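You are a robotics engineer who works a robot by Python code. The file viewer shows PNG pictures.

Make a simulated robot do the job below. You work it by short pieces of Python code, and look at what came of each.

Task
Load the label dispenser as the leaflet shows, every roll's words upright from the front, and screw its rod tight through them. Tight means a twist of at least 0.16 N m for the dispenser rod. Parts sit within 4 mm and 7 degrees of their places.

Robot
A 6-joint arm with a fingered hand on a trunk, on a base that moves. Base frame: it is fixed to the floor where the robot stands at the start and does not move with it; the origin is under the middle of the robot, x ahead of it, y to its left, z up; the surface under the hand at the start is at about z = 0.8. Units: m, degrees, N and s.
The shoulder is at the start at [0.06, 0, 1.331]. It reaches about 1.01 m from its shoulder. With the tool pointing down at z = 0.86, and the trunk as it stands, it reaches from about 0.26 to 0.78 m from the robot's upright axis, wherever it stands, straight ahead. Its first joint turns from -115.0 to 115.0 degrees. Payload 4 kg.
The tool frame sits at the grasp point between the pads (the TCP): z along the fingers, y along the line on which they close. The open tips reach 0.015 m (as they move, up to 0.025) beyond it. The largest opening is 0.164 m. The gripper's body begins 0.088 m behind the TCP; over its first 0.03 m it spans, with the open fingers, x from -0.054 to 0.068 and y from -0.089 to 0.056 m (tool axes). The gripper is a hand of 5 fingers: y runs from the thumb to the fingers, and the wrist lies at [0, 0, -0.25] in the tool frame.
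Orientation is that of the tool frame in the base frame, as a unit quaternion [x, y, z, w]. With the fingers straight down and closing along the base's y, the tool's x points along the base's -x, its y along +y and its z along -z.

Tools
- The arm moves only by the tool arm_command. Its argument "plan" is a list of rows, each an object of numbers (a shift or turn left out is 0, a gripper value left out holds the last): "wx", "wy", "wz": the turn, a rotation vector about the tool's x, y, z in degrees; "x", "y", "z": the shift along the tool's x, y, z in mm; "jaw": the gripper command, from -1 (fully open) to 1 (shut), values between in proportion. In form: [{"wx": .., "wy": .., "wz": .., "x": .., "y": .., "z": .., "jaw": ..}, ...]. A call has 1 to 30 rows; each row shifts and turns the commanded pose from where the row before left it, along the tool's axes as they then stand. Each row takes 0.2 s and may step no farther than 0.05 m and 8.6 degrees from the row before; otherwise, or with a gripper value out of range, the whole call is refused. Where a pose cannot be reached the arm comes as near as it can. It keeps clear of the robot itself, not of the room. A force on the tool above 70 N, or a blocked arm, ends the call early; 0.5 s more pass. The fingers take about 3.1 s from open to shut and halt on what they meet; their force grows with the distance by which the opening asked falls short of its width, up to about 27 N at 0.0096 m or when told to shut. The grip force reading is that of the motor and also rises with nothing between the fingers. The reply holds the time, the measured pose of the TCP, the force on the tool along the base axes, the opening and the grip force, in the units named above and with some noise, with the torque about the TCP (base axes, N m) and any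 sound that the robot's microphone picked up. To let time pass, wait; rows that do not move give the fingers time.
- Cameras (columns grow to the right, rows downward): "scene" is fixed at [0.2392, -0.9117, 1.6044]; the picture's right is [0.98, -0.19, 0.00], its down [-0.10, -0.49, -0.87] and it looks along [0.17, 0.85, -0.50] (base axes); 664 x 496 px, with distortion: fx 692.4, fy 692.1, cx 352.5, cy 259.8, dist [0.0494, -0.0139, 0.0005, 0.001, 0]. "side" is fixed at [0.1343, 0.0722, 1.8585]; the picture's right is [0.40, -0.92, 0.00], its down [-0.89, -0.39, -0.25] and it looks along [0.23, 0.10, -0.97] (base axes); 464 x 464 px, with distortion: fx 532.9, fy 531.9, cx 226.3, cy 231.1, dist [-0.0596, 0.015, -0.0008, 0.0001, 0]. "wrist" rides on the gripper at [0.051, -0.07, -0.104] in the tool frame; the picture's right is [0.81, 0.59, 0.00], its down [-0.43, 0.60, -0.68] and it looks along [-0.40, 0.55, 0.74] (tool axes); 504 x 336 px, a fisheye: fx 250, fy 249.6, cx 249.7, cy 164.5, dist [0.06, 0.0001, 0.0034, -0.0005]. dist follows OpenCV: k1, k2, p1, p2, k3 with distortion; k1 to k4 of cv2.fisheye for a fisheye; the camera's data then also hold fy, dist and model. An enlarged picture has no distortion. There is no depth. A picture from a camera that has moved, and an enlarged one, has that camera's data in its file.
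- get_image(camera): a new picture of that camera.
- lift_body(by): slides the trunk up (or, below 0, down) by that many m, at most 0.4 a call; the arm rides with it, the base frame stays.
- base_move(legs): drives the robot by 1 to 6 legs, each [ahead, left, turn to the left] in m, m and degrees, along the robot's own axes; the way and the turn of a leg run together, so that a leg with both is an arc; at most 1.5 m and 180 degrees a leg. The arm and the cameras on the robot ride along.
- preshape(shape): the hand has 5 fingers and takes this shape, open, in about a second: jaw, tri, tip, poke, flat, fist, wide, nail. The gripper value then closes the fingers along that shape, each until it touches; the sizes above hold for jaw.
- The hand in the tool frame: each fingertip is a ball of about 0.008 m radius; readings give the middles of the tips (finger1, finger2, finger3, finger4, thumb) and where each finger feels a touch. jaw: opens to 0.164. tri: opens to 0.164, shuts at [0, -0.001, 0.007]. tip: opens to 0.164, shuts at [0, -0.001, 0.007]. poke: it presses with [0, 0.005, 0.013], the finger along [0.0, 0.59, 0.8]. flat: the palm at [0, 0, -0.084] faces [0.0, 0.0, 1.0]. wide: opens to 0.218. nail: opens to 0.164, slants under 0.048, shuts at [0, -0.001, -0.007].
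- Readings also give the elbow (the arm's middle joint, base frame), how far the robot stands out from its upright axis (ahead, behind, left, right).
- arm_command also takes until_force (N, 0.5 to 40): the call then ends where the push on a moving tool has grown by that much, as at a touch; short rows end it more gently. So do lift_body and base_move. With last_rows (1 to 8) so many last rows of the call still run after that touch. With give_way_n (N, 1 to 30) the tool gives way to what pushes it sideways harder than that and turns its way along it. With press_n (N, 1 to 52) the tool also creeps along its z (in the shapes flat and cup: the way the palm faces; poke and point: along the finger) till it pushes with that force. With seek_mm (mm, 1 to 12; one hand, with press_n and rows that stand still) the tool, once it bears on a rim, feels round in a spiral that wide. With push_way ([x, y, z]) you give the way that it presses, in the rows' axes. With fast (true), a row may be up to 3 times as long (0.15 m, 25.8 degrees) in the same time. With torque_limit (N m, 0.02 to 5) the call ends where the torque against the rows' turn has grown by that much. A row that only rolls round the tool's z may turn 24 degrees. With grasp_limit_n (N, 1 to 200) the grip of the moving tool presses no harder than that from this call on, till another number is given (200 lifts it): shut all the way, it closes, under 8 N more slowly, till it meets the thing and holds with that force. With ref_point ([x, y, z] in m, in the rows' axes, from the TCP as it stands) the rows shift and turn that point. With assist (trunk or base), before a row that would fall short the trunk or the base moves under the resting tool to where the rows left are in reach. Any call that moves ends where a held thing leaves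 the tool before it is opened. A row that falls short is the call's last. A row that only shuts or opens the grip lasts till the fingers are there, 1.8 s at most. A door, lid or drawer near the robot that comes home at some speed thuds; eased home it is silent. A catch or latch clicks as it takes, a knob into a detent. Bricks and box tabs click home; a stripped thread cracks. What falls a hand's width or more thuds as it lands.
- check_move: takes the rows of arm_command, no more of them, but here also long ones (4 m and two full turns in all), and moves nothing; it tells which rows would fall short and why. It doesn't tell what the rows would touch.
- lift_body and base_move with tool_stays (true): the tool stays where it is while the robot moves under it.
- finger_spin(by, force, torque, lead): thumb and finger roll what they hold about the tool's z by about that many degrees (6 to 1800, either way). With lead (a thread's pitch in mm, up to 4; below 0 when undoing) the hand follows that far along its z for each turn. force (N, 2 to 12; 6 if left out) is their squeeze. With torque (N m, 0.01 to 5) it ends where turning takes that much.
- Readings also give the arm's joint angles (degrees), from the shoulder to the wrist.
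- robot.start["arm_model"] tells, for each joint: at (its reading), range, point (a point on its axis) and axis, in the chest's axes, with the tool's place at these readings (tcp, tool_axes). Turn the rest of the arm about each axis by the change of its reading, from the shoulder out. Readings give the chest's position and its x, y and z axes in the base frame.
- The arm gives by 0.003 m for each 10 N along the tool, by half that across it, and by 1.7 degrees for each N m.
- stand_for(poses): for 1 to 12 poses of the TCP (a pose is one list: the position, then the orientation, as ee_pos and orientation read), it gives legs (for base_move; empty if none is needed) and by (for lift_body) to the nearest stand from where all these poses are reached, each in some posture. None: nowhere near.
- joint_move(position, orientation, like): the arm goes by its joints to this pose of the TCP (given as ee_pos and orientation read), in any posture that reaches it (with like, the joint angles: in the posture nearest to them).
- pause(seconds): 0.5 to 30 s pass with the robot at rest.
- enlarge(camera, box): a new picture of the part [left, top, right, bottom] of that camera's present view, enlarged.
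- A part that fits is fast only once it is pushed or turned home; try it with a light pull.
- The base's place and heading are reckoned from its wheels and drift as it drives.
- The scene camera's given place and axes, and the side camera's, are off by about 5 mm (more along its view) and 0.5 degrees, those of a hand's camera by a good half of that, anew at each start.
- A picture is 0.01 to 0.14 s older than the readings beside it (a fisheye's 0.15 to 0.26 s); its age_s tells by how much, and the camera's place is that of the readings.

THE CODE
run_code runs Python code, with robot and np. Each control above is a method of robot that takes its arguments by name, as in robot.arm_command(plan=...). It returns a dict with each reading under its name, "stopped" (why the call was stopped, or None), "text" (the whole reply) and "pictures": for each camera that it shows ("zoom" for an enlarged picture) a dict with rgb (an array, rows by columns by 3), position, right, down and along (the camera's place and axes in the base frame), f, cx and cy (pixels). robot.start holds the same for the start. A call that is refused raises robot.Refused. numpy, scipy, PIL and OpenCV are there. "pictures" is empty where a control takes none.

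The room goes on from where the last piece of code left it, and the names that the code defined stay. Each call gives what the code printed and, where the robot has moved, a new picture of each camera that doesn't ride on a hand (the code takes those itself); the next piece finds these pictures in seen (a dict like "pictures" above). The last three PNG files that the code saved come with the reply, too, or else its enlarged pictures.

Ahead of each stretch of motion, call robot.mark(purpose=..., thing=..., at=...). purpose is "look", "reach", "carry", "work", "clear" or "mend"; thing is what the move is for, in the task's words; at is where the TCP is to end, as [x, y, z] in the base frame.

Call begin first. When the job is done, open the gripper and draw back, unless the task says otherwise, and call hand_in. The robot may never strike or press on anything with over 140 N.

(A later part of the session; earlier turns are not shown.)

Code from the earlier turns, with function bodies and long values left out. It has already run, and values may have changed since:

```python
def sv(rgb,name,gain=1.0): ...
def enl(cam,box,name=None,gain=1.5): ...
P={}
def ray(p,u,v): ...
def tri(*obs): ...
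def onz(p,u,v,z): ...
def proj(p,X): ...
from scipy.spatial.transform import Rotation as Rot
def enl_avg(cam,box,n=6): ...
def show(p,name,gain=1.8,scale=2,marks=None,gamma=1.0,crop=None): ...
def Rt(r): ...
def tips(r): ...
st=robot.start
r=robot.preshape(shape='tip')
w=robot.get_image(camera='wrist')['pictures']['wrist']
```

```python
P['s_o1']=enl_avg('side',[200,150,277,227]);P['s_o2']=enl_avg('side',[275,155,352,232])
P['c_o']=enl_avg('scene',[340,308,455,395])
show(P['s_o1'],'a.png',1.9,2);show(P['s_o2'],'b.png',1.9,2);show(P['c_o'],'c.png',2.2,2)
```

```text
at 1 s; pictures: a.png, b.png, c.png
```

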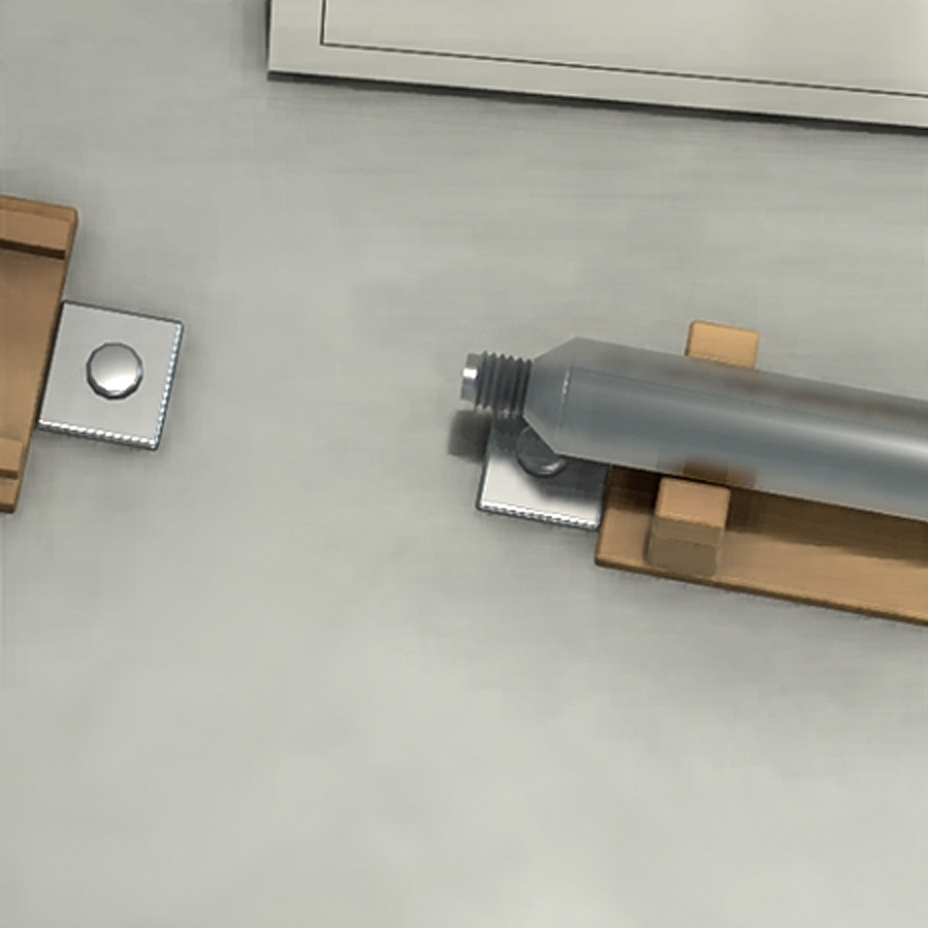

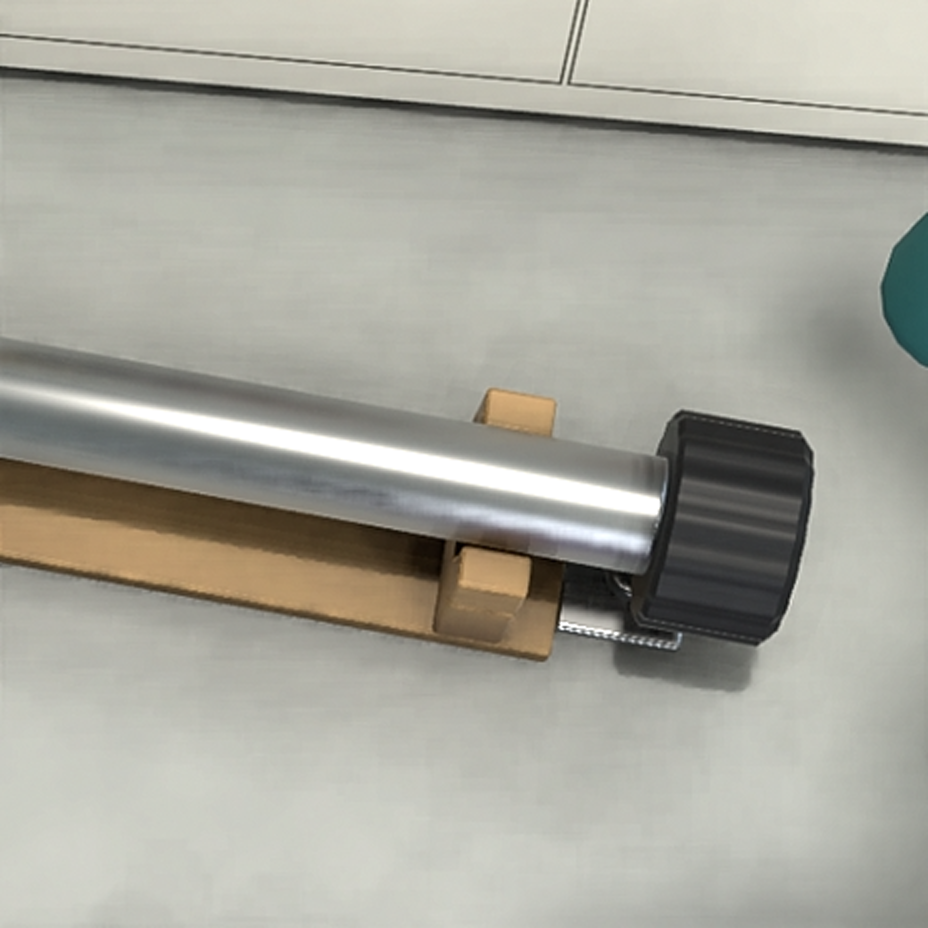

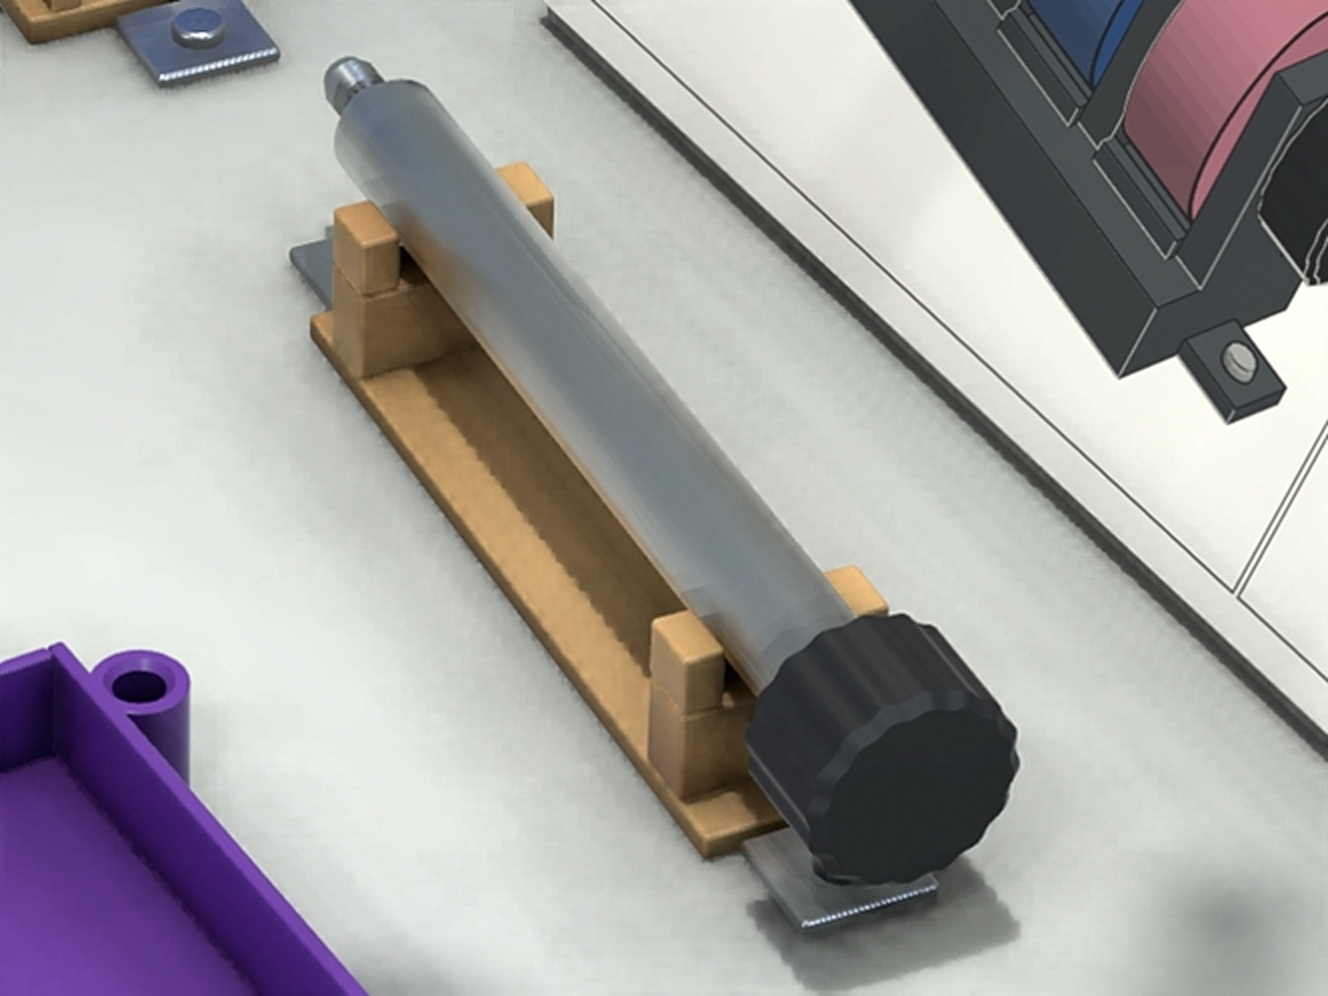

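```python
P['w_o']=enl_avg('wrist',[240,40,400,200])
show(P['w_o'],'a.png',1.9,3)
print({k:v for k,v in P['w_o'].items() if k!='rgb'},P['w_o']['rgb'].shape)
```

```text
{'position': array([ 0.4533, -0.1402,  1.2432]), 'right': array([-0.809 ,  0.5877,  0.0006]), 'down': array([0.4343, 0.5971, 0.6744]), 'along': array([ 0.3961,  0.5459, -0.7383]), 'f': 658.1, 'cx': 27.3, 'cy': 397.2, 'age_s': 0.214, 'cam': 'wrist'} (504, 504, 3)
at 1 s; pictures: a.png
```

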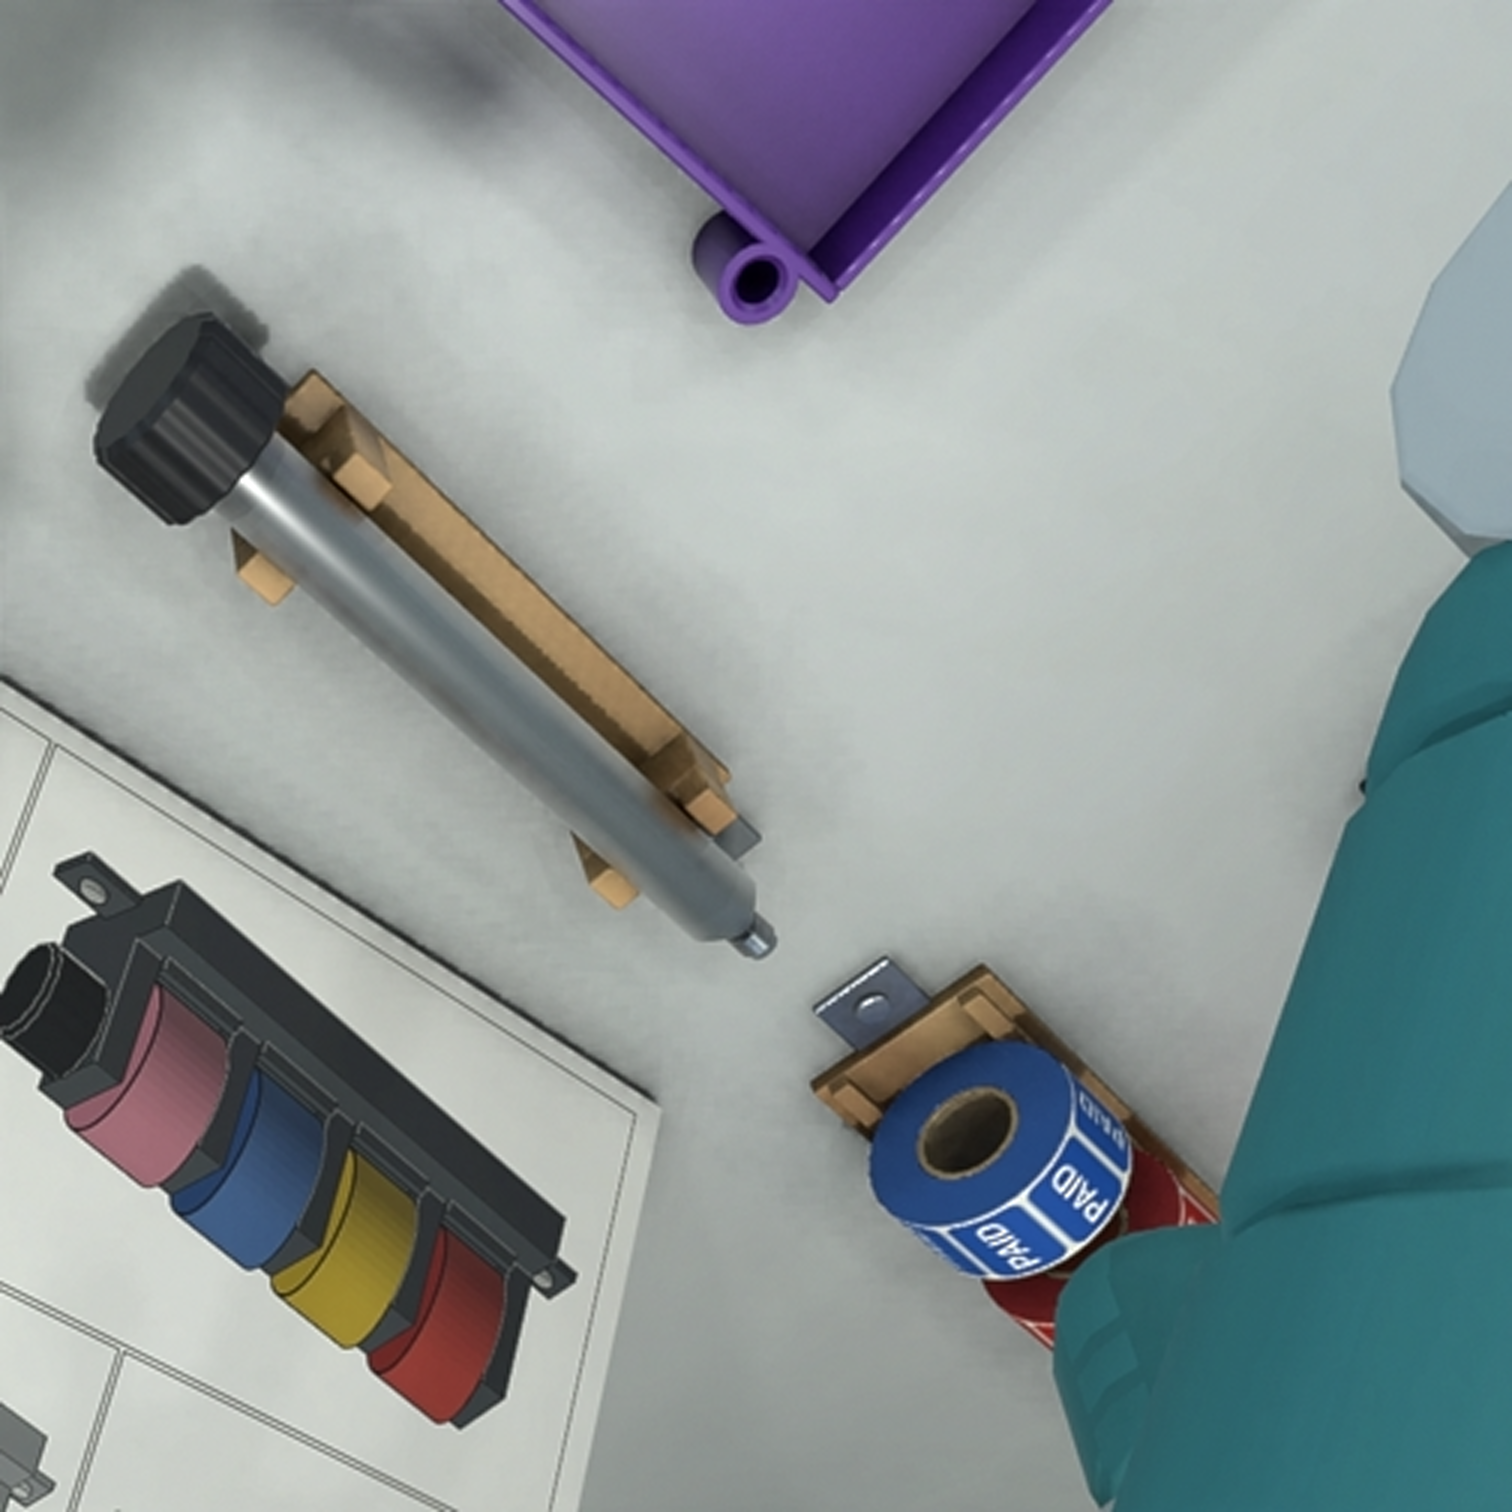

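```python
from scipy.optimize import least_squares
for k in P:
    P[k].setdefault('cam',{'s':'side','c':'scene','w':'wrist'}[k[0]])
def corr(p,C):
    c=C[p['cam']]
    B=np.c_[p['right'],p['down'],p['along']]
    U,_,Vt=np.linalg.svd(B);B=U@Vt
    q=dict(p);q['position']=p['position']+B@c[:3]*1e-3
    B2=B@Rot.from_rotvec(np.radians(c[3:6])).as_matrix()
    q['right'],q['down'],q['along']=B2.T
    return q
OBS=[]  # (pic, name, u, v, sigma)
def ob(pic,s,d,sig=1.0):
    for n,(u,v) in d.items(): OBS.append((pic,n,(u+.5)/s-.5,(v+.5)/s-.5,sig))
def wall(k,bl,br,fr,fl): return {f'D:w{k}bl':bl,f'D:w{k}br':br,f'D:w{k}fr':fr,f'D:w{k}fl':fl}
ob('s_d1',2,{**wall(1,(127,203),(190,213),(133,436),(71,427)),**wall(2,(393,255),(455,264),(398,486),(336,477)),**wall(3,(659,304),(721,314),(666,537),(606,527)),'D:h1':(186,349),'D:h2':(449,400),'D:h3':(712,449)})
ob('s_d2',2,{**wall(3,(103,243),(166,253),(111,477),(50,467)),**wall(4,(371,293),(434,303),(381,527),(320,517)),**wall(5,(641,344),(704,353),(654,580),(592,570)),'D:h3':(157,388),'D:h4':(423,438),'D:h5':(690,489),'dscrew':(786,566),'D:u5f':(680,641)})
ob('c_d',2,{**wall(1,(558,38),(573,62),(371,102),(359,77)),**wall(2,(628,146),(643,171),(439,213),(424,186)),**wall(3,(702,261),(718,287),(509,331),(493,302)),**wall(4,(779,380),(796,407),(582,454),(565,424)),**wall(5,(859,506),(878,535),(660,584),(642,551)),'D:h5':(775,640),'dscrew':(812,905),'D:u5f':(677,825),'D:u5b':(891,781)})
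ob('c_o',2,{'sock':(140,684),'lc1':(1233,590),'lc2':(1241,597),'pfl':(366,223),'pfr':(687,638),'rtip':(346,76),'knob':(918,797),'rscrew':(198,24)},1.3)
ob('w_o',3,{'sock':(757,281),'lbl':(637,1114),'lc1':(55,744),'lc2':(48,740),'pfl':(712,810),'pfr':(363,482),'rscrew':(872,1008),'blue':(967,1131),'rtip':(764,944),'knob':(152,385)},0.8)
ob('s_rod',1,{'sock':(243,396)})
ob('s_o1',2,{'lbl':(322,44),'pfl':(692,503),'rtip':(466,376),'rscrew':(115,370)},1.3)
ob('s_o2',2,{'lc1':(561,83),'lc2':(570,85),'pfr':(495,573),'knob':(795,540)},1.3)
ob('s_r2',2,{'rscrew':(836,587),'blue':(668,497)});ob('c_r',2,{'rscrew':(927,935),'blue':(862,708)})
KNOWN={}
T0=tips(st);R0=Rt(st)
def vis_tip(r,i):
    f=np.array(r['fingertips'][i]);d=np.r_[f[:2],0];d/=np.linalg.norm(d)
    return np.array(r['ee_pos'])+Rt(r)@(f+0.002*d)
for i in range(5): KNOWN[f't0_{i}']=vis_tip(st,i)
ob('c_hand0',1,{'t0_0':(77,358),'t0_4':(387,430),'t0_3':(577,312)},3)
ob('s_hand0',2,{'t0_1':(165,797),'t0_2':(372,277)},3)
def dpoint(D,n):
    x,y,yaw,pitch,t,wb,zt,zh,zu=D
    a=np.array([-np.sin(yaw),np.cos(yaw),0]);b=np.array([np.cos(yaw),np.sin(yaw),0]);o=np.array([x,y,0])
    k=int(n[1]);c=o+a*(3-k)*pitch
    if n[0]=='w': return c+a*(t/2 if n[3]=='l' else -t/2)+b*(wb/2 if n[2]=='b' else -wb/2)+[0,0,zt]
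    if n[0]=='h': return c-a*t/2+[0,0,zh]
    if n[0]=='u': return c-a*t/2+b*(wb/2 if n[2]=='b' else -wb/2)+[0,0,zu]
C={c:np.zeros(6) for c in('scene','side','wrist')}
D=np.array([0.293,0.35,0.217,0.0445,0.011,0.038,0.863,0.846,0.814]);F={}
def solve(verbose=True):
    global C,D,F,COV
    names=sorted({o[1] for o in OBS if not o[1].startswith('D:') and o[1] not in KNOWN})
    for n in names:
        if n not in F: F[n]=tri(*[(corr(P[o[0]],C),o[2],o[3]) for o in OBS if o[1]==n])[0]
    pics=sorted({o[0] for o in OBS});wp=[p for p in pics if P[p]['cam']=='wrist']
    x0=np.r_[C['scene'],C['side'],C['wrist'],D,np.concatenate([F[n] for n in names]),np.zeros(6*len(wp))]
    def un(x):
        return ({'scene':x[:6],'side':x[6:12],'wrist':x[12:18]},x[18:27],{n:x[27+3*i:30+3*i] for i,n in enumerate(names)},x[27+3*len(names):].reshape(-1,6))
    def res(x):
        c,d,f,e=un(x);Q={}
        for p in pics:
            Q[p]=corr(P[p],c if p not in wp else {'wrist':c['wrist']+e[wp.index(p)]})
        out=[]
        for pic,n,u,v,s in OBS:
            X=dpoint(d,n[2:]) if n.startswith('D:') else KNOWN[n] if n in KNOWN else f[n]
            out+=list((proj(Q[pic],X)[0]-[u,v])/s)
        sf=np.array([4,4,7,.4,.4,.4])
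        return np.r_[out,c['scene']/sf,c['side']/sf,c['wrist']/(sf*.55),(e/np.array([.3,.3,.3,.08,.08,.08])).ravel()]
    s=least_squares(res,x0,x_scale='jac',loss='soft_l1',f_scale=2)
    C,D,F,e=un(s.x);COV=np.linalg.inv(s.jac.T@s.jac);sd=np.sqrt(np.diag(COV))
    if verbose:
        print('cost',s.cost,len(OBS));print(C);print('D',D,np.degrees(D[2]),'sd',sd[18:27]*1e3)
        for i,n in enumerate(names): print(n,F[n],(sd[27+3*i:30+3*i]*1e3).round(1))
        rr=s.fun[:2*len(OBS)].reshape(-1,2)
        print([(o[0],o[1],q.round(1).tolist()) for o,q in zip(OBS,rr) if np.hypot(*q)>2])
solve()
```

```text
cost 23.045532190087343 92
{'scene': array([ 1.4521,  2.4172,  0.7489,  0.1235, -0.3436, -0.2316]), 'side': array([ 0.1402,  1.962 ,  1.6459, -0.1637,  0.2257,  0.272 ]), 'wrist': array([-0.1297, -1.3812,  2.0958,  0.1009, -0.0218,  0.1727])}
D [0.2873 0.3425 0.2179 0.044  0.0101 0.0375 0.8687 0.8528 0.8204] 12.482358441954977 sd [1.7161 2.2465 2.8736 0.2148 0.126  0.1902 1.5242 1.5515 1.6608]
blue [0.4646 0.2801 0.8366] [1.4 2.  1.7]
dscrew [0.3099 0.2392 0.8078] [1.6 2.  1.8]
knob [ 0.5294 -0.0123  0.8343] [1.  1.3 1.7]
lbl [0.538  0.2423 0.8142] [1.4 2.  2.2]
lc1 [0.6005 0.052  0.8135] [1.1 1.4 1.8]
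lc2 [0.6012 0.0504 0.8131] [1.1 1.4 1.9]
pfl [0.4788 0.1489 0.8338] [1.2 1.6 1.7]
pfr [0.5046 0.0315 0.8337] [1.  1.3 1.7]
rscrew [0.4707 0.2525 0.8067] [1.3 2.  1.8]
rtip [0.4846 0.1928 0.8335] [1.2 1.7 1.7]
sock [0.4211 0.047  0.8247] [1.1 1.4 1.7]
[('w_o', 'knob', [-1.7, -1.1])]
at 1 s; pictures: none, as the robot has not moved
```

```python
def circ(c,ax,R,n=180):
    ax=ax/np.linalg.norm(ax);u=np.cross(ax,[0,0,1.]);u/=np.linalg.norm(u);v=np.cross(u,ax)
    t=np.linspace(0,2*np.pi,n,endpoint=False)
    return c+R*(np.outer(np.cos(t),u)+np.outer(np.sin(t),v))
def dist_curve(q,X,uv):
    pp=proj(q,X);a=pp;b=np.roll(pp,-1,0);d=b-a
    t=np.clip(((uv-a)*d).sum(1)/(d*d).sum(1),0,1);e=a+t[:,None]*d-uv
    i=np.argmin((e*e).sum(1));return (d[i,0]*e[i,1]-d[i,1]*e[i,0])/np.hypot(*d[i])
RO=[] # pic, roll, face(+1 left,-1 right), kind, pts
def ro(pic,s,i,face,pts): 
    for u,v in pts: RO.append((pic,i,face,np.array([(u+.5)/s-.5,(v+.5)/s-.5])))
ro('c_r',2,0,-1,[(706,720),(1014,680),(880,560),(830,853),(760,603)]);ro('c_r',2,0,1,[(644,660),(760,499),(840,483)])
ro('c_r',2,1,-1,[(589,580),(760,412)]);ro('c_r',2,1,1,[(527,510),(710,336)])
ro('c_r',2,2,-1,[(478,430),(640,269)]);ro('c_r',2,2,1,[(418,360),(590,198)])
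ro('c_r',2,3,-1,[(370,290),(530,137)]);ro('c_r',2,3,1,[(317,225),(480,68)])
ro('s_r2',2,0,-1,[(635,590),(656,448),(703,400)]);ro('s_r2',2,0,1,[(459,560),(477,430)])
ro('s_r2',2,1,-1,[(307,520),(334,345),(385,320)]);ro('s_r2',2,1,1,[(132,490),(157,325)])
ro('s_r1',2,2,-1,[(643,580),(667,435),(732,420)]);ro('s_r1',2,2,1,[(469,550),(492,415)])
ro('s_r1',2,3,-1,[(322,520),(337,410),(421,380)]);ro('s_r1',2,3,1,[(144,490),(160,385)])
ro('w_o',3,0,-1,[(868,1165),(1010,1041),(950,1224),(1077,1100)]);ro('w_o',3,0,1,[(1000,1279),(1131,1160)])
cores=[('s_r2',2,0,(668,497)),('s_r2',2,1,(347,436)),('s_r2',2,2,(26,377)),('s_r1',2,2,(688,522)),('s_r1',2,3,(369,465)),('c_r',2,0,(862,708)),('w_o',3,0,(967,1131))]
def fit_rolls():
    Q={k:corr(P[k],C) for k in('c_r','s_r1','s_r2','w_o')}
    def un(x):
        a=np.array([-np.sin(x[3]),np.cos(x[3]),0]);return [x[:3]+a*s for s in(0,x[6],x[7],x[8])],a,x[4],x[5]
    def res(x):
        cs,a,R,w=un(x)
        o=[dist_curve(Q[p],circ(cs[i]+a*f*w/2,a,R),uv) for p,i,f,uv in RO]
        for p,s,i,uv in cores:o+=list(proj(Q[p],cs[i]-a*w/2)[0]-((np.array(uv)+.5)/s-.5))
        return np.array(o)
    s=least_squares(res,[.4616,.2937,.8366,.22,.028,.028,.054,.108,.162],x_scale='jac',loss='soft_l1')
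    print(s.x,np.degrees(s.x[3]),s.fun.round(1));return un(s.x)
RC,RA,RR,RW=fit_rolls();print(np.array(RC))
for pic,nm in(('c_r','a.png'),('s_r2','b.png')):
    q=corr(P[pic],C)
    show(P[pic],nm,2,2,np.vstack([proj(q,circ(c+RA*f*RW/2,RA,RR,60)) for c in RC for f in(-1,1)]))
```

```text
[0.4615 0.2947 0.8363 0.2154 0.0287 0.0297 0.056  0.1119 0.1678] 12.34126943751971 [-1.7  0.  -1.7 -0.1 -7.7  0.3  1.4  0.9  0.2  0.3 -0.7  0.9  0.6 -0.  -0.9  0.9 -0.7  1.  -0.3  0.9  0.6  0.2 -0.9  0.1  0.1  0.6 -0.8  0.4  0.2
 -0.4  0.5 -0.7  0.2 -0.1 -0.   2.   1.3  0.5 -1.  -0.1 -0.   0.7 -0.7 -2.1 -1.  -0.6 -0.1 -0.1 -0.5  0.8 -0.2  0.9 -0.3  1.3  0.9  0.7 -0.   0.4
 -0.5 -0.4]
[[0.4615 0.2947 0.8363]
 [0.4495 0.3494 0.8363]
 [0.4376 0.404  0.8363]
 [0.4256 0.4586 0.8363]]
at 1 s; pictures: a.png, b.png
```

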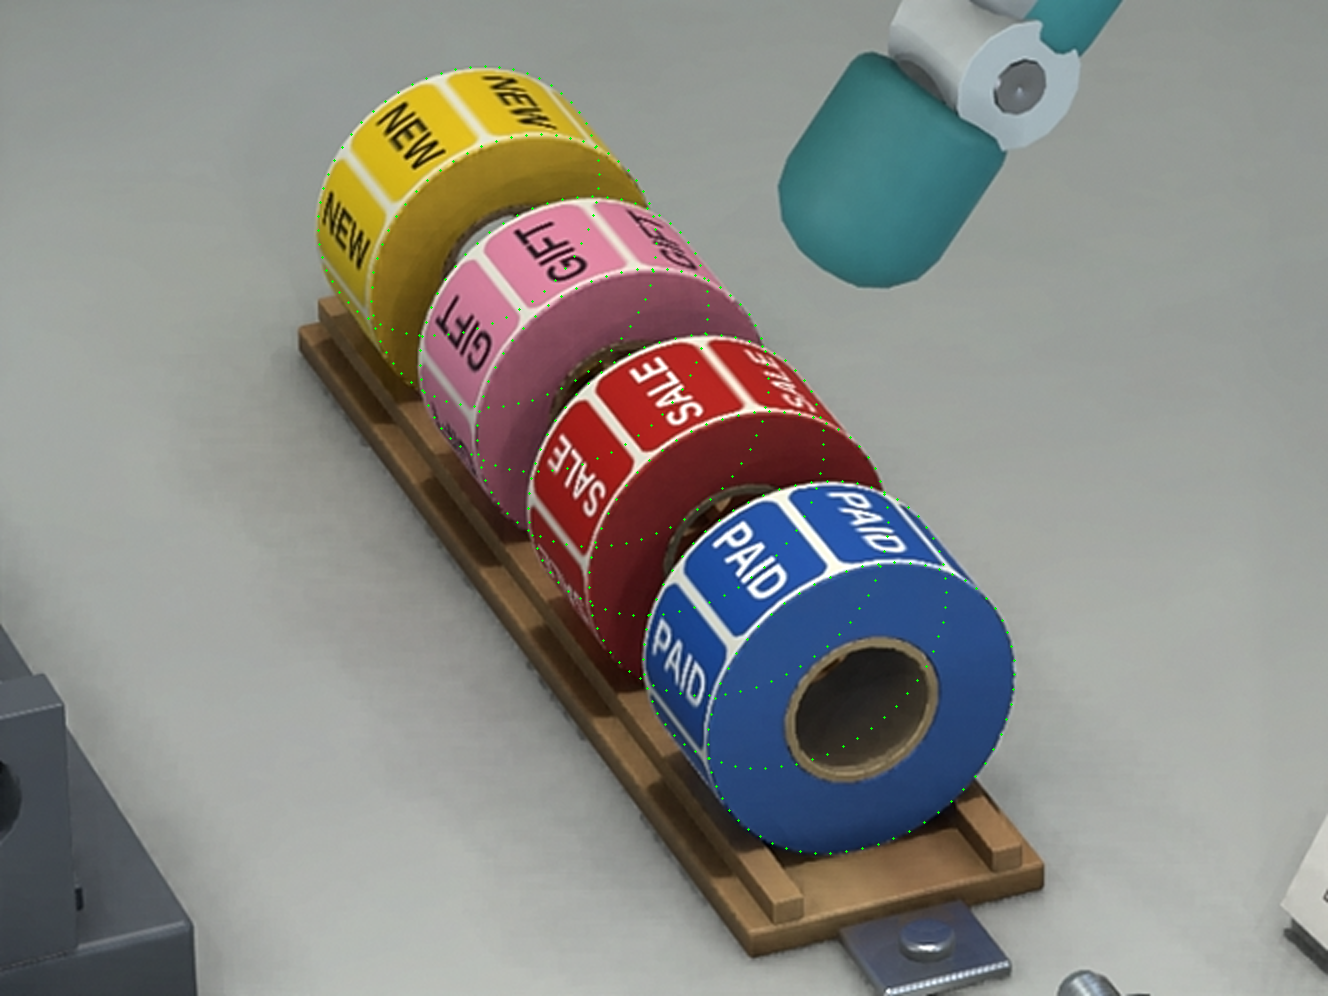

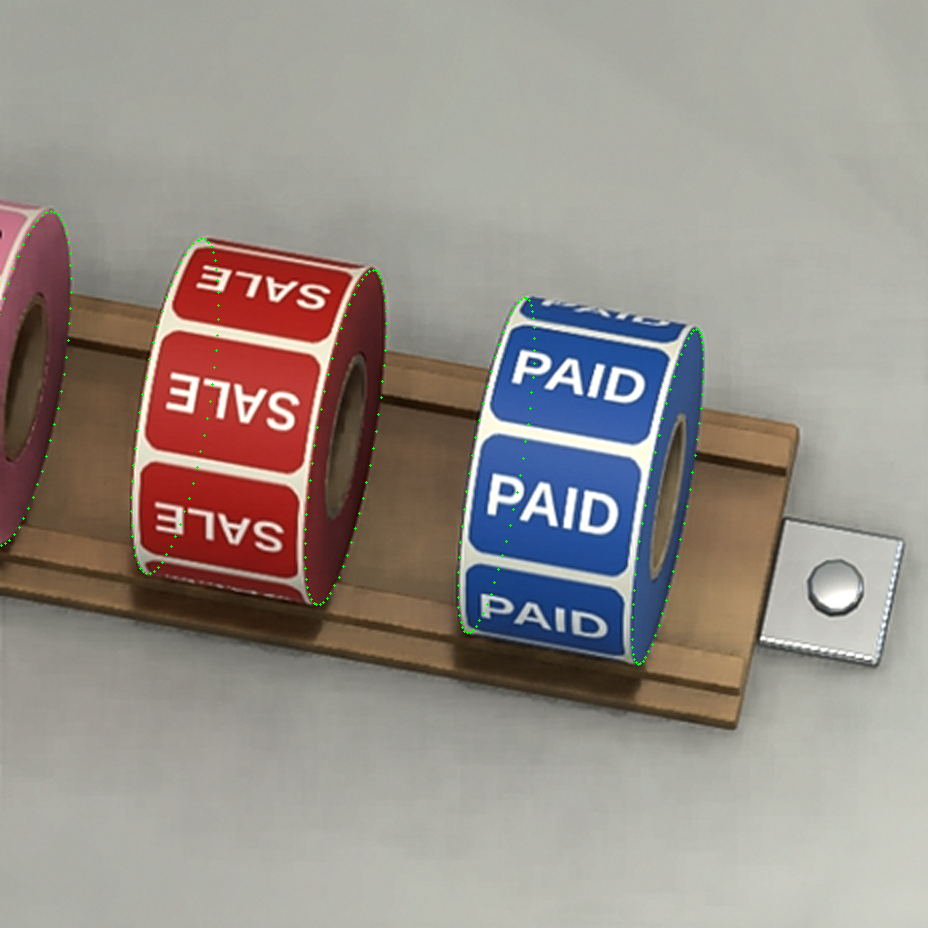

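```python
from scipy.spatial.transform import Slerp
def axes():
    yaw=D[2];return np.array([-np.sin(yaw),np.cos(yaw),0]),np.array([np.cos(yaw),np.sin(yaw),0])
A,B=axes();Z=np.array([0,0,1.])
def Rdown(psi):  # psi deg: 0 = tool y along +Y
    return Rot.from_euler('z',psi,degrees=True).as_matrix()@np.diag([-1.,1,-1])
def jaw_for(w): return float(np.clip(1-2*w/0.164,-1,1))
last=r
def pose(): return np.array(last['ee_pos']),Rt(last)
def rows_from(poses,jaws=None,start=None):
    p,R=start or pose();out=[]
    for i,(q,S) in enumerate(poses):
        d=R.T@(q-p)*1e3;w=np.degrees(Rot.from_matrix(R.T@S).as_rotvec())
        row=dict(x=d[0],y=d[1],z=d[2],wx=w[0],wy=w[1],wz=w[2])
        row={k:round(float(v),3) for k,v in row.items()}
        if jaws is not None and jaws[i] is not None: row['jaw']=float(jaws[i])
        out.append(row);p,R=q,S
    return out
def bez(cp,t):
    cp=[np.array(c,float) for c in cp]
    while len(cp)>1: cp=[(1-t)*a+t*b for a,b in zip(cp,cp[1:])]
    return cp[0]
def ease(n,k=0.25):
    t=(np.arange(n)+.5)/n;v=np.minimum(1,np.minimum(t,1-t)/k+0.15);return np.cumsum(v)/v.sum()
def sstep(t,a=0,b=1):
    t=np.clip((t-a)/(b-a),0,1);return t*t*(3-2*t)
def curve(cp,n,k=0.25):
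    ts=np.linspace(0,1,400);X=np.array([bez(cp,t) for t in ts]);L=np.r_[0,np.cumsum(np.linalg.norm(np.diff(X,axis=0),axis=1))]
    e=ease(n,k);return [np.array([np.interp(s*L[-1],L,X[:,j]) for j in range(3)]) for s in e],e
def brief(r):
    print('t',r['time'],'stop',r['stopped'],'pos',r['ee_pos'],'q',r['orientation'],'F',r['ft_force'],'T',r['ft_torque'],'w',r['gripper_width'],'gf',r['grip_force'])
    print(' tips',(np.array(r['fingertips'])*1e3).round(1).tolist(),'J',r['joint angles'])
    known={'stopped','time','ee_pos','orientation','ft_force','ft_torque','gripper_width','grip_force','shape','fingertips','joint angles','elbow','trunk travel left (down, up)','robot x, y, heading','stands out','chest position','chest axes','text','pictures'}
    for k in r:
        if k not in known: print(' ',k,':',r[k])
def go(rows,**kw):
    global last
    last=robot.arm_command(plan=rows,**kw);brief(last);return last
def maxstep(rows): return max(np.linalg.norm([w.get('x',0),w.get('y',0),w.get('z',0)]) for w in rows),max(np.linalg.norm([w.get('wx',0),w.get('wy',0),w.get('wz',0)]) for w in rows)
psiA=np.degrees(D[2])-90;psiB=psiA+180
def tcp_for(c,R,off): return c-R@np.array(off)
OFF=[0,-0.005,0.0145]
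g=tcp_for(RC[0],Rdown(psiA),OFF);hov=g+Z*0.065
p0,_=pose()
pts,e=curve([p0,p0+[-0.03,0.2,-0.02],hov+Z*0.12,hov],16)
ps=[(q,Rdown(psiA*sstep(s,0,0.92))) for q,s in zip(pts,e)]
rows=rows_from(ps,[-1+(jaw_for(0.088)+1)*min(1,s*1.3) for s in e]);print(maxstep(rows),g)
print(robot.check_move(plan=rows)['text'])
```

```text
(np.float64(35.454498966985845), np.float64(9.589)) [0.4664 0.2958 0.8508]
every row is in reach
fingertips at the last pose, as now bent (base frame): [[0.405, 0.399, 0.927], [0.524, 0.365, 0.91], [0.547, 0.261, 0.91], [0.453, 0.18, 0.926], [0.376, 0.278, 0.909]]
at 1 s; pictures: scene, side
```

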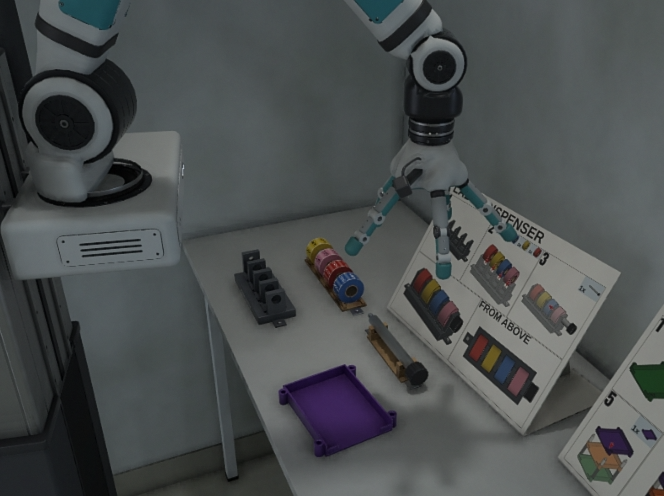

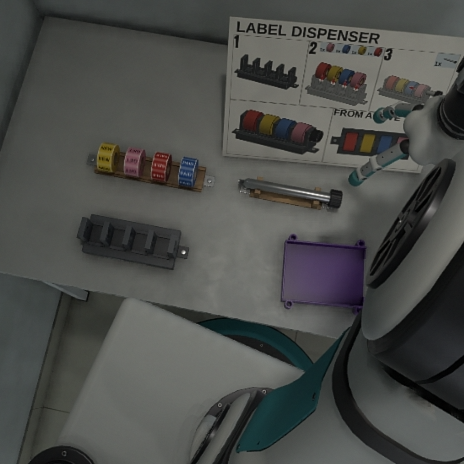

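```python
ps=[(q,Rdown(psiA*s)) for q,s in zip(pts,e)]
rows=rows_from(ps,[-1+(jaw_for(0.088)+1)*min(1,s*1.3) for s in e]);print(maxstep(rows))
robot.mark(purpose='reach',thing='blue roll',at=g.tolist())
r=go(rows);S={'h1':r}
P['w_h1']=enl_avg('wrist',[84,0,420,336],4)
show(P['w_h1'],'a.png',1.9,2,proj(corr(P['w_h1'],C),np.vstack([circ(c+RA*f*RW/2,RA,RR,60) for c in RC for f in(-1,1)])))
P['c_h1']=enl_avg('scene',[270,170,430,290],4);P['s_h1']=enl_avg('side',[100,90,270,260],4)
vt=np.array([vis_tip(r,i) for i in range(5)])
show(P['c_h1'],'b.png',2,2,proj(corr(P['c_h1'],C),vt));show(P['s_h1'],'c.png',2,2,proj(corr(P['s_h1'],C),vt))
```

```text
(np.float64(35.45511349579917), np.float64(5.895))
t 5.1 stop None pos [0.4654, 0.2975, 0.9159] q [0.626, 0.78, 0.002, -0.001] F [0.0, -0.1, -0.9] T [0.0, 0.03, 0.01] w 0.0875 gf 0.1
 tips [[109.3, -35.7, -7.5], [29.9, 42.1, 6.0], [-29.8, 42.4, 6.4], [-113.3, -37.0, -11.2], [0.2, -51.8, 6.7]] J [-36.1, 51.2, 0.0, 104.9, 0.4, 23.6, 23.3]
  joints allow a turn about the tool's z of : [150.0, -190.0]
at 5 s; pictures: scene, side, a.png, b.png, c.png
```

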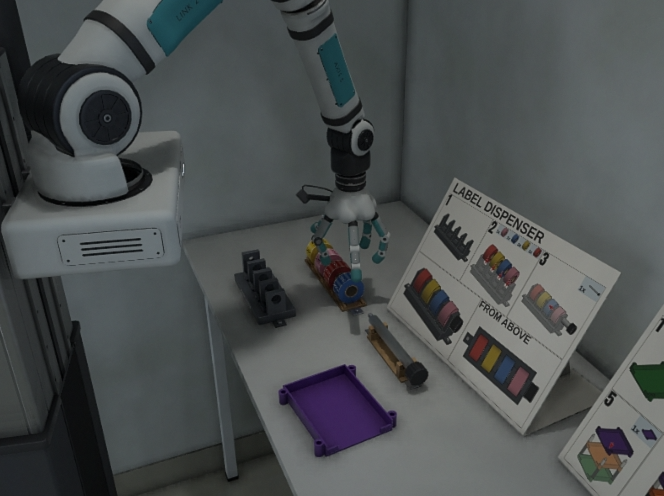

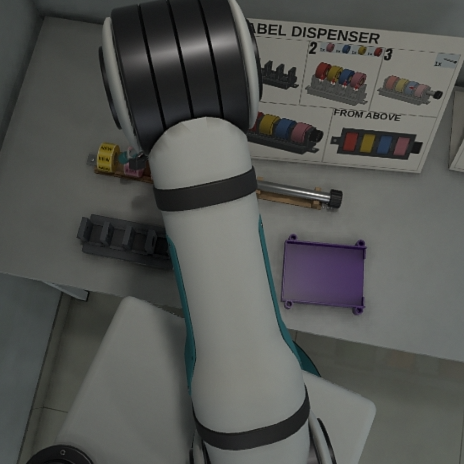

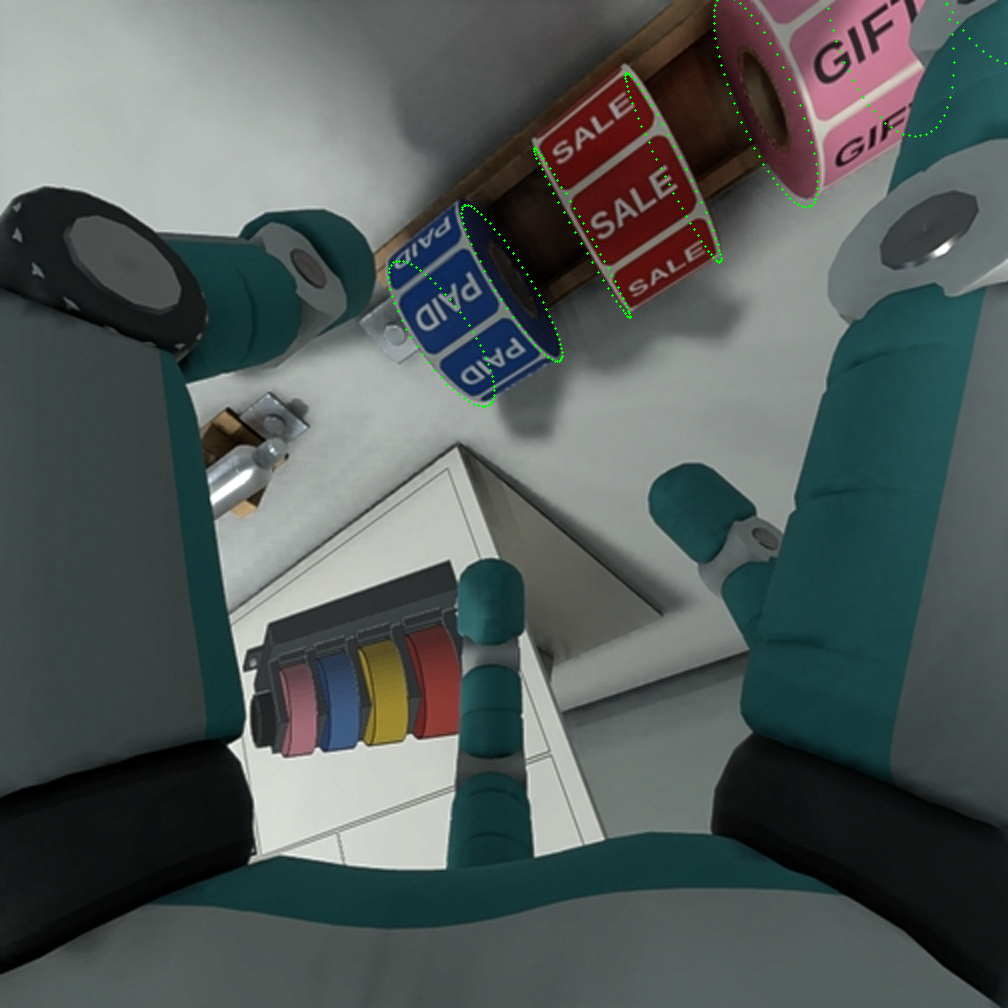

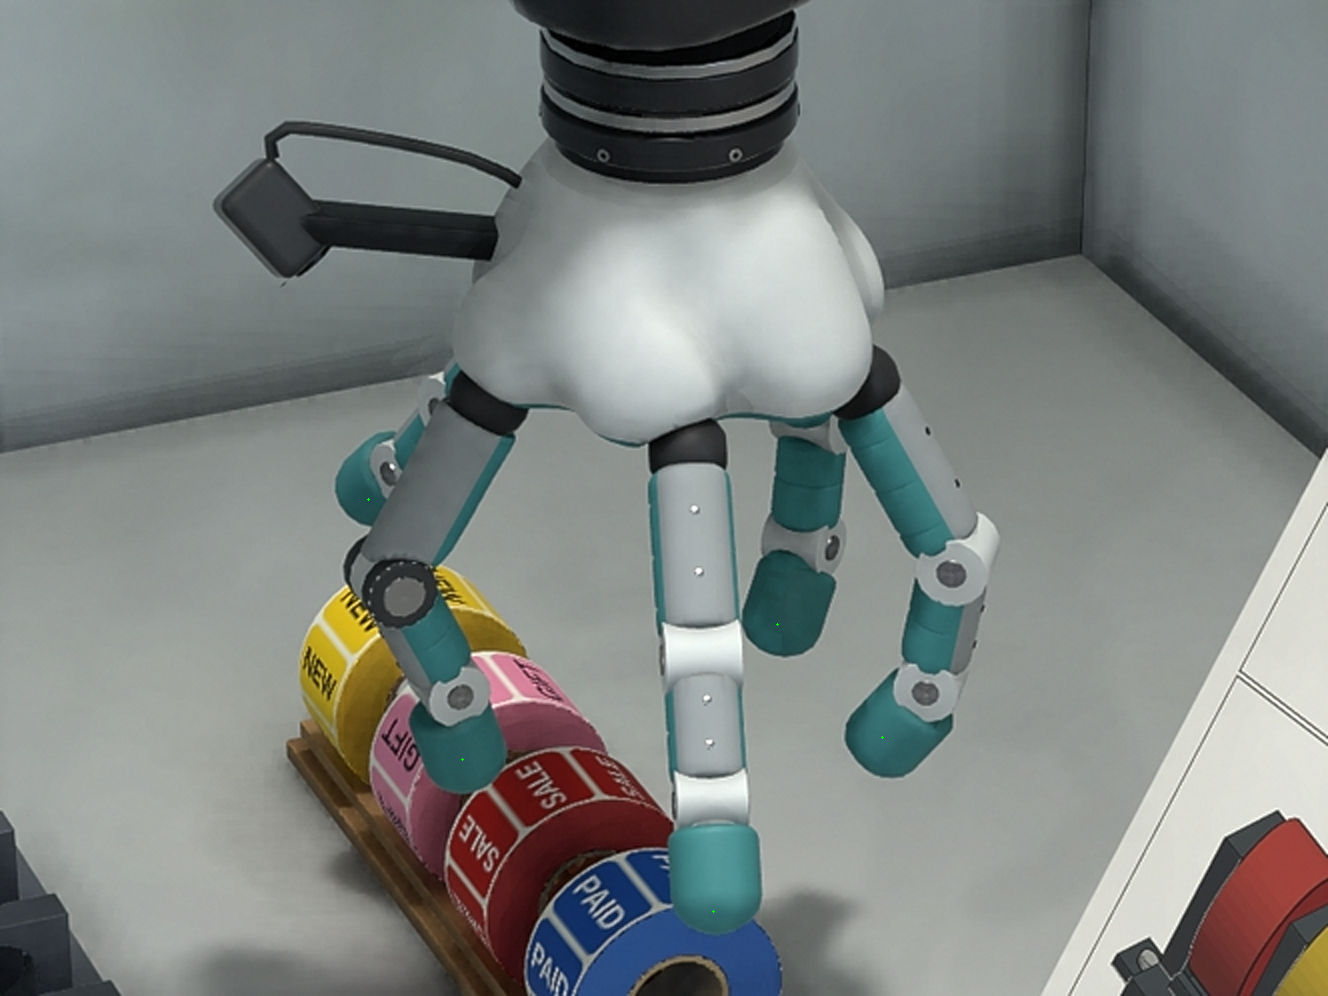

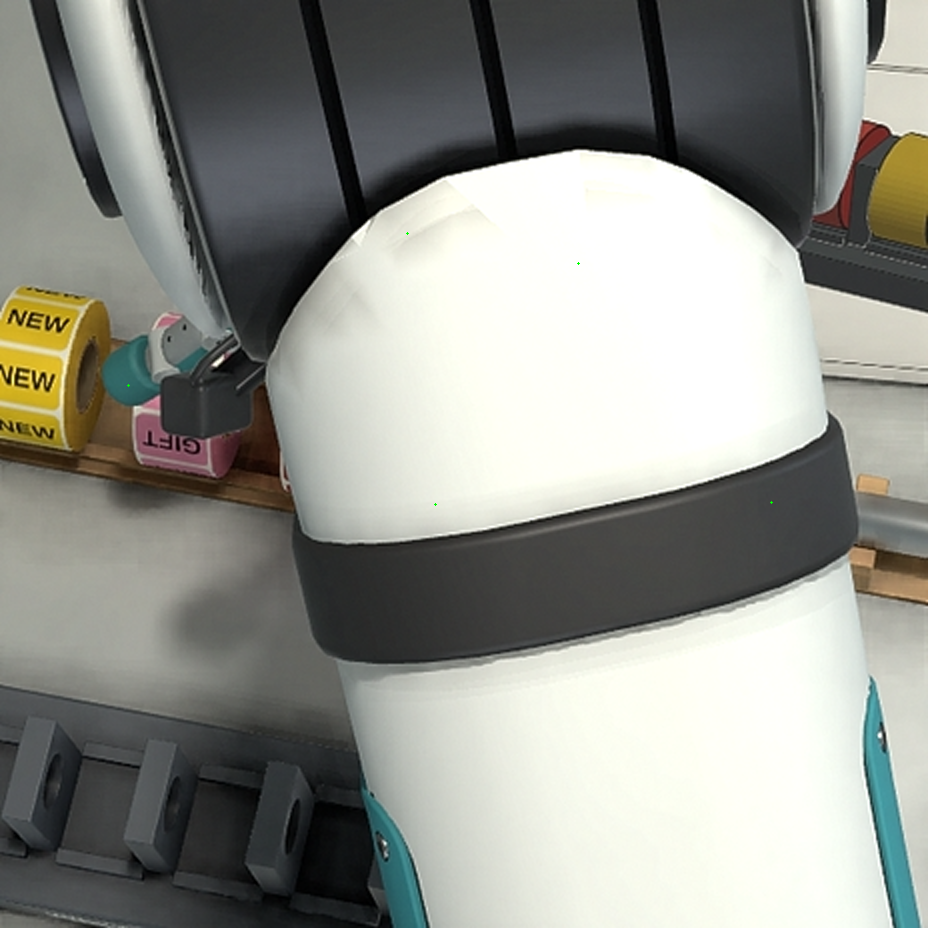

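```python
P['w_h1b']=enl_avg('wrist',[140,50,300,210],4)
show(P['w_h1b'],'a.png',1.9,2)
P['w_h1c']=enl_avg('wrist',[220,0,380,120],4)
show(P['w_h1c'],'b.png',1.9,2)
```

```text
at 5 s; pictures: a.png, b.png
```

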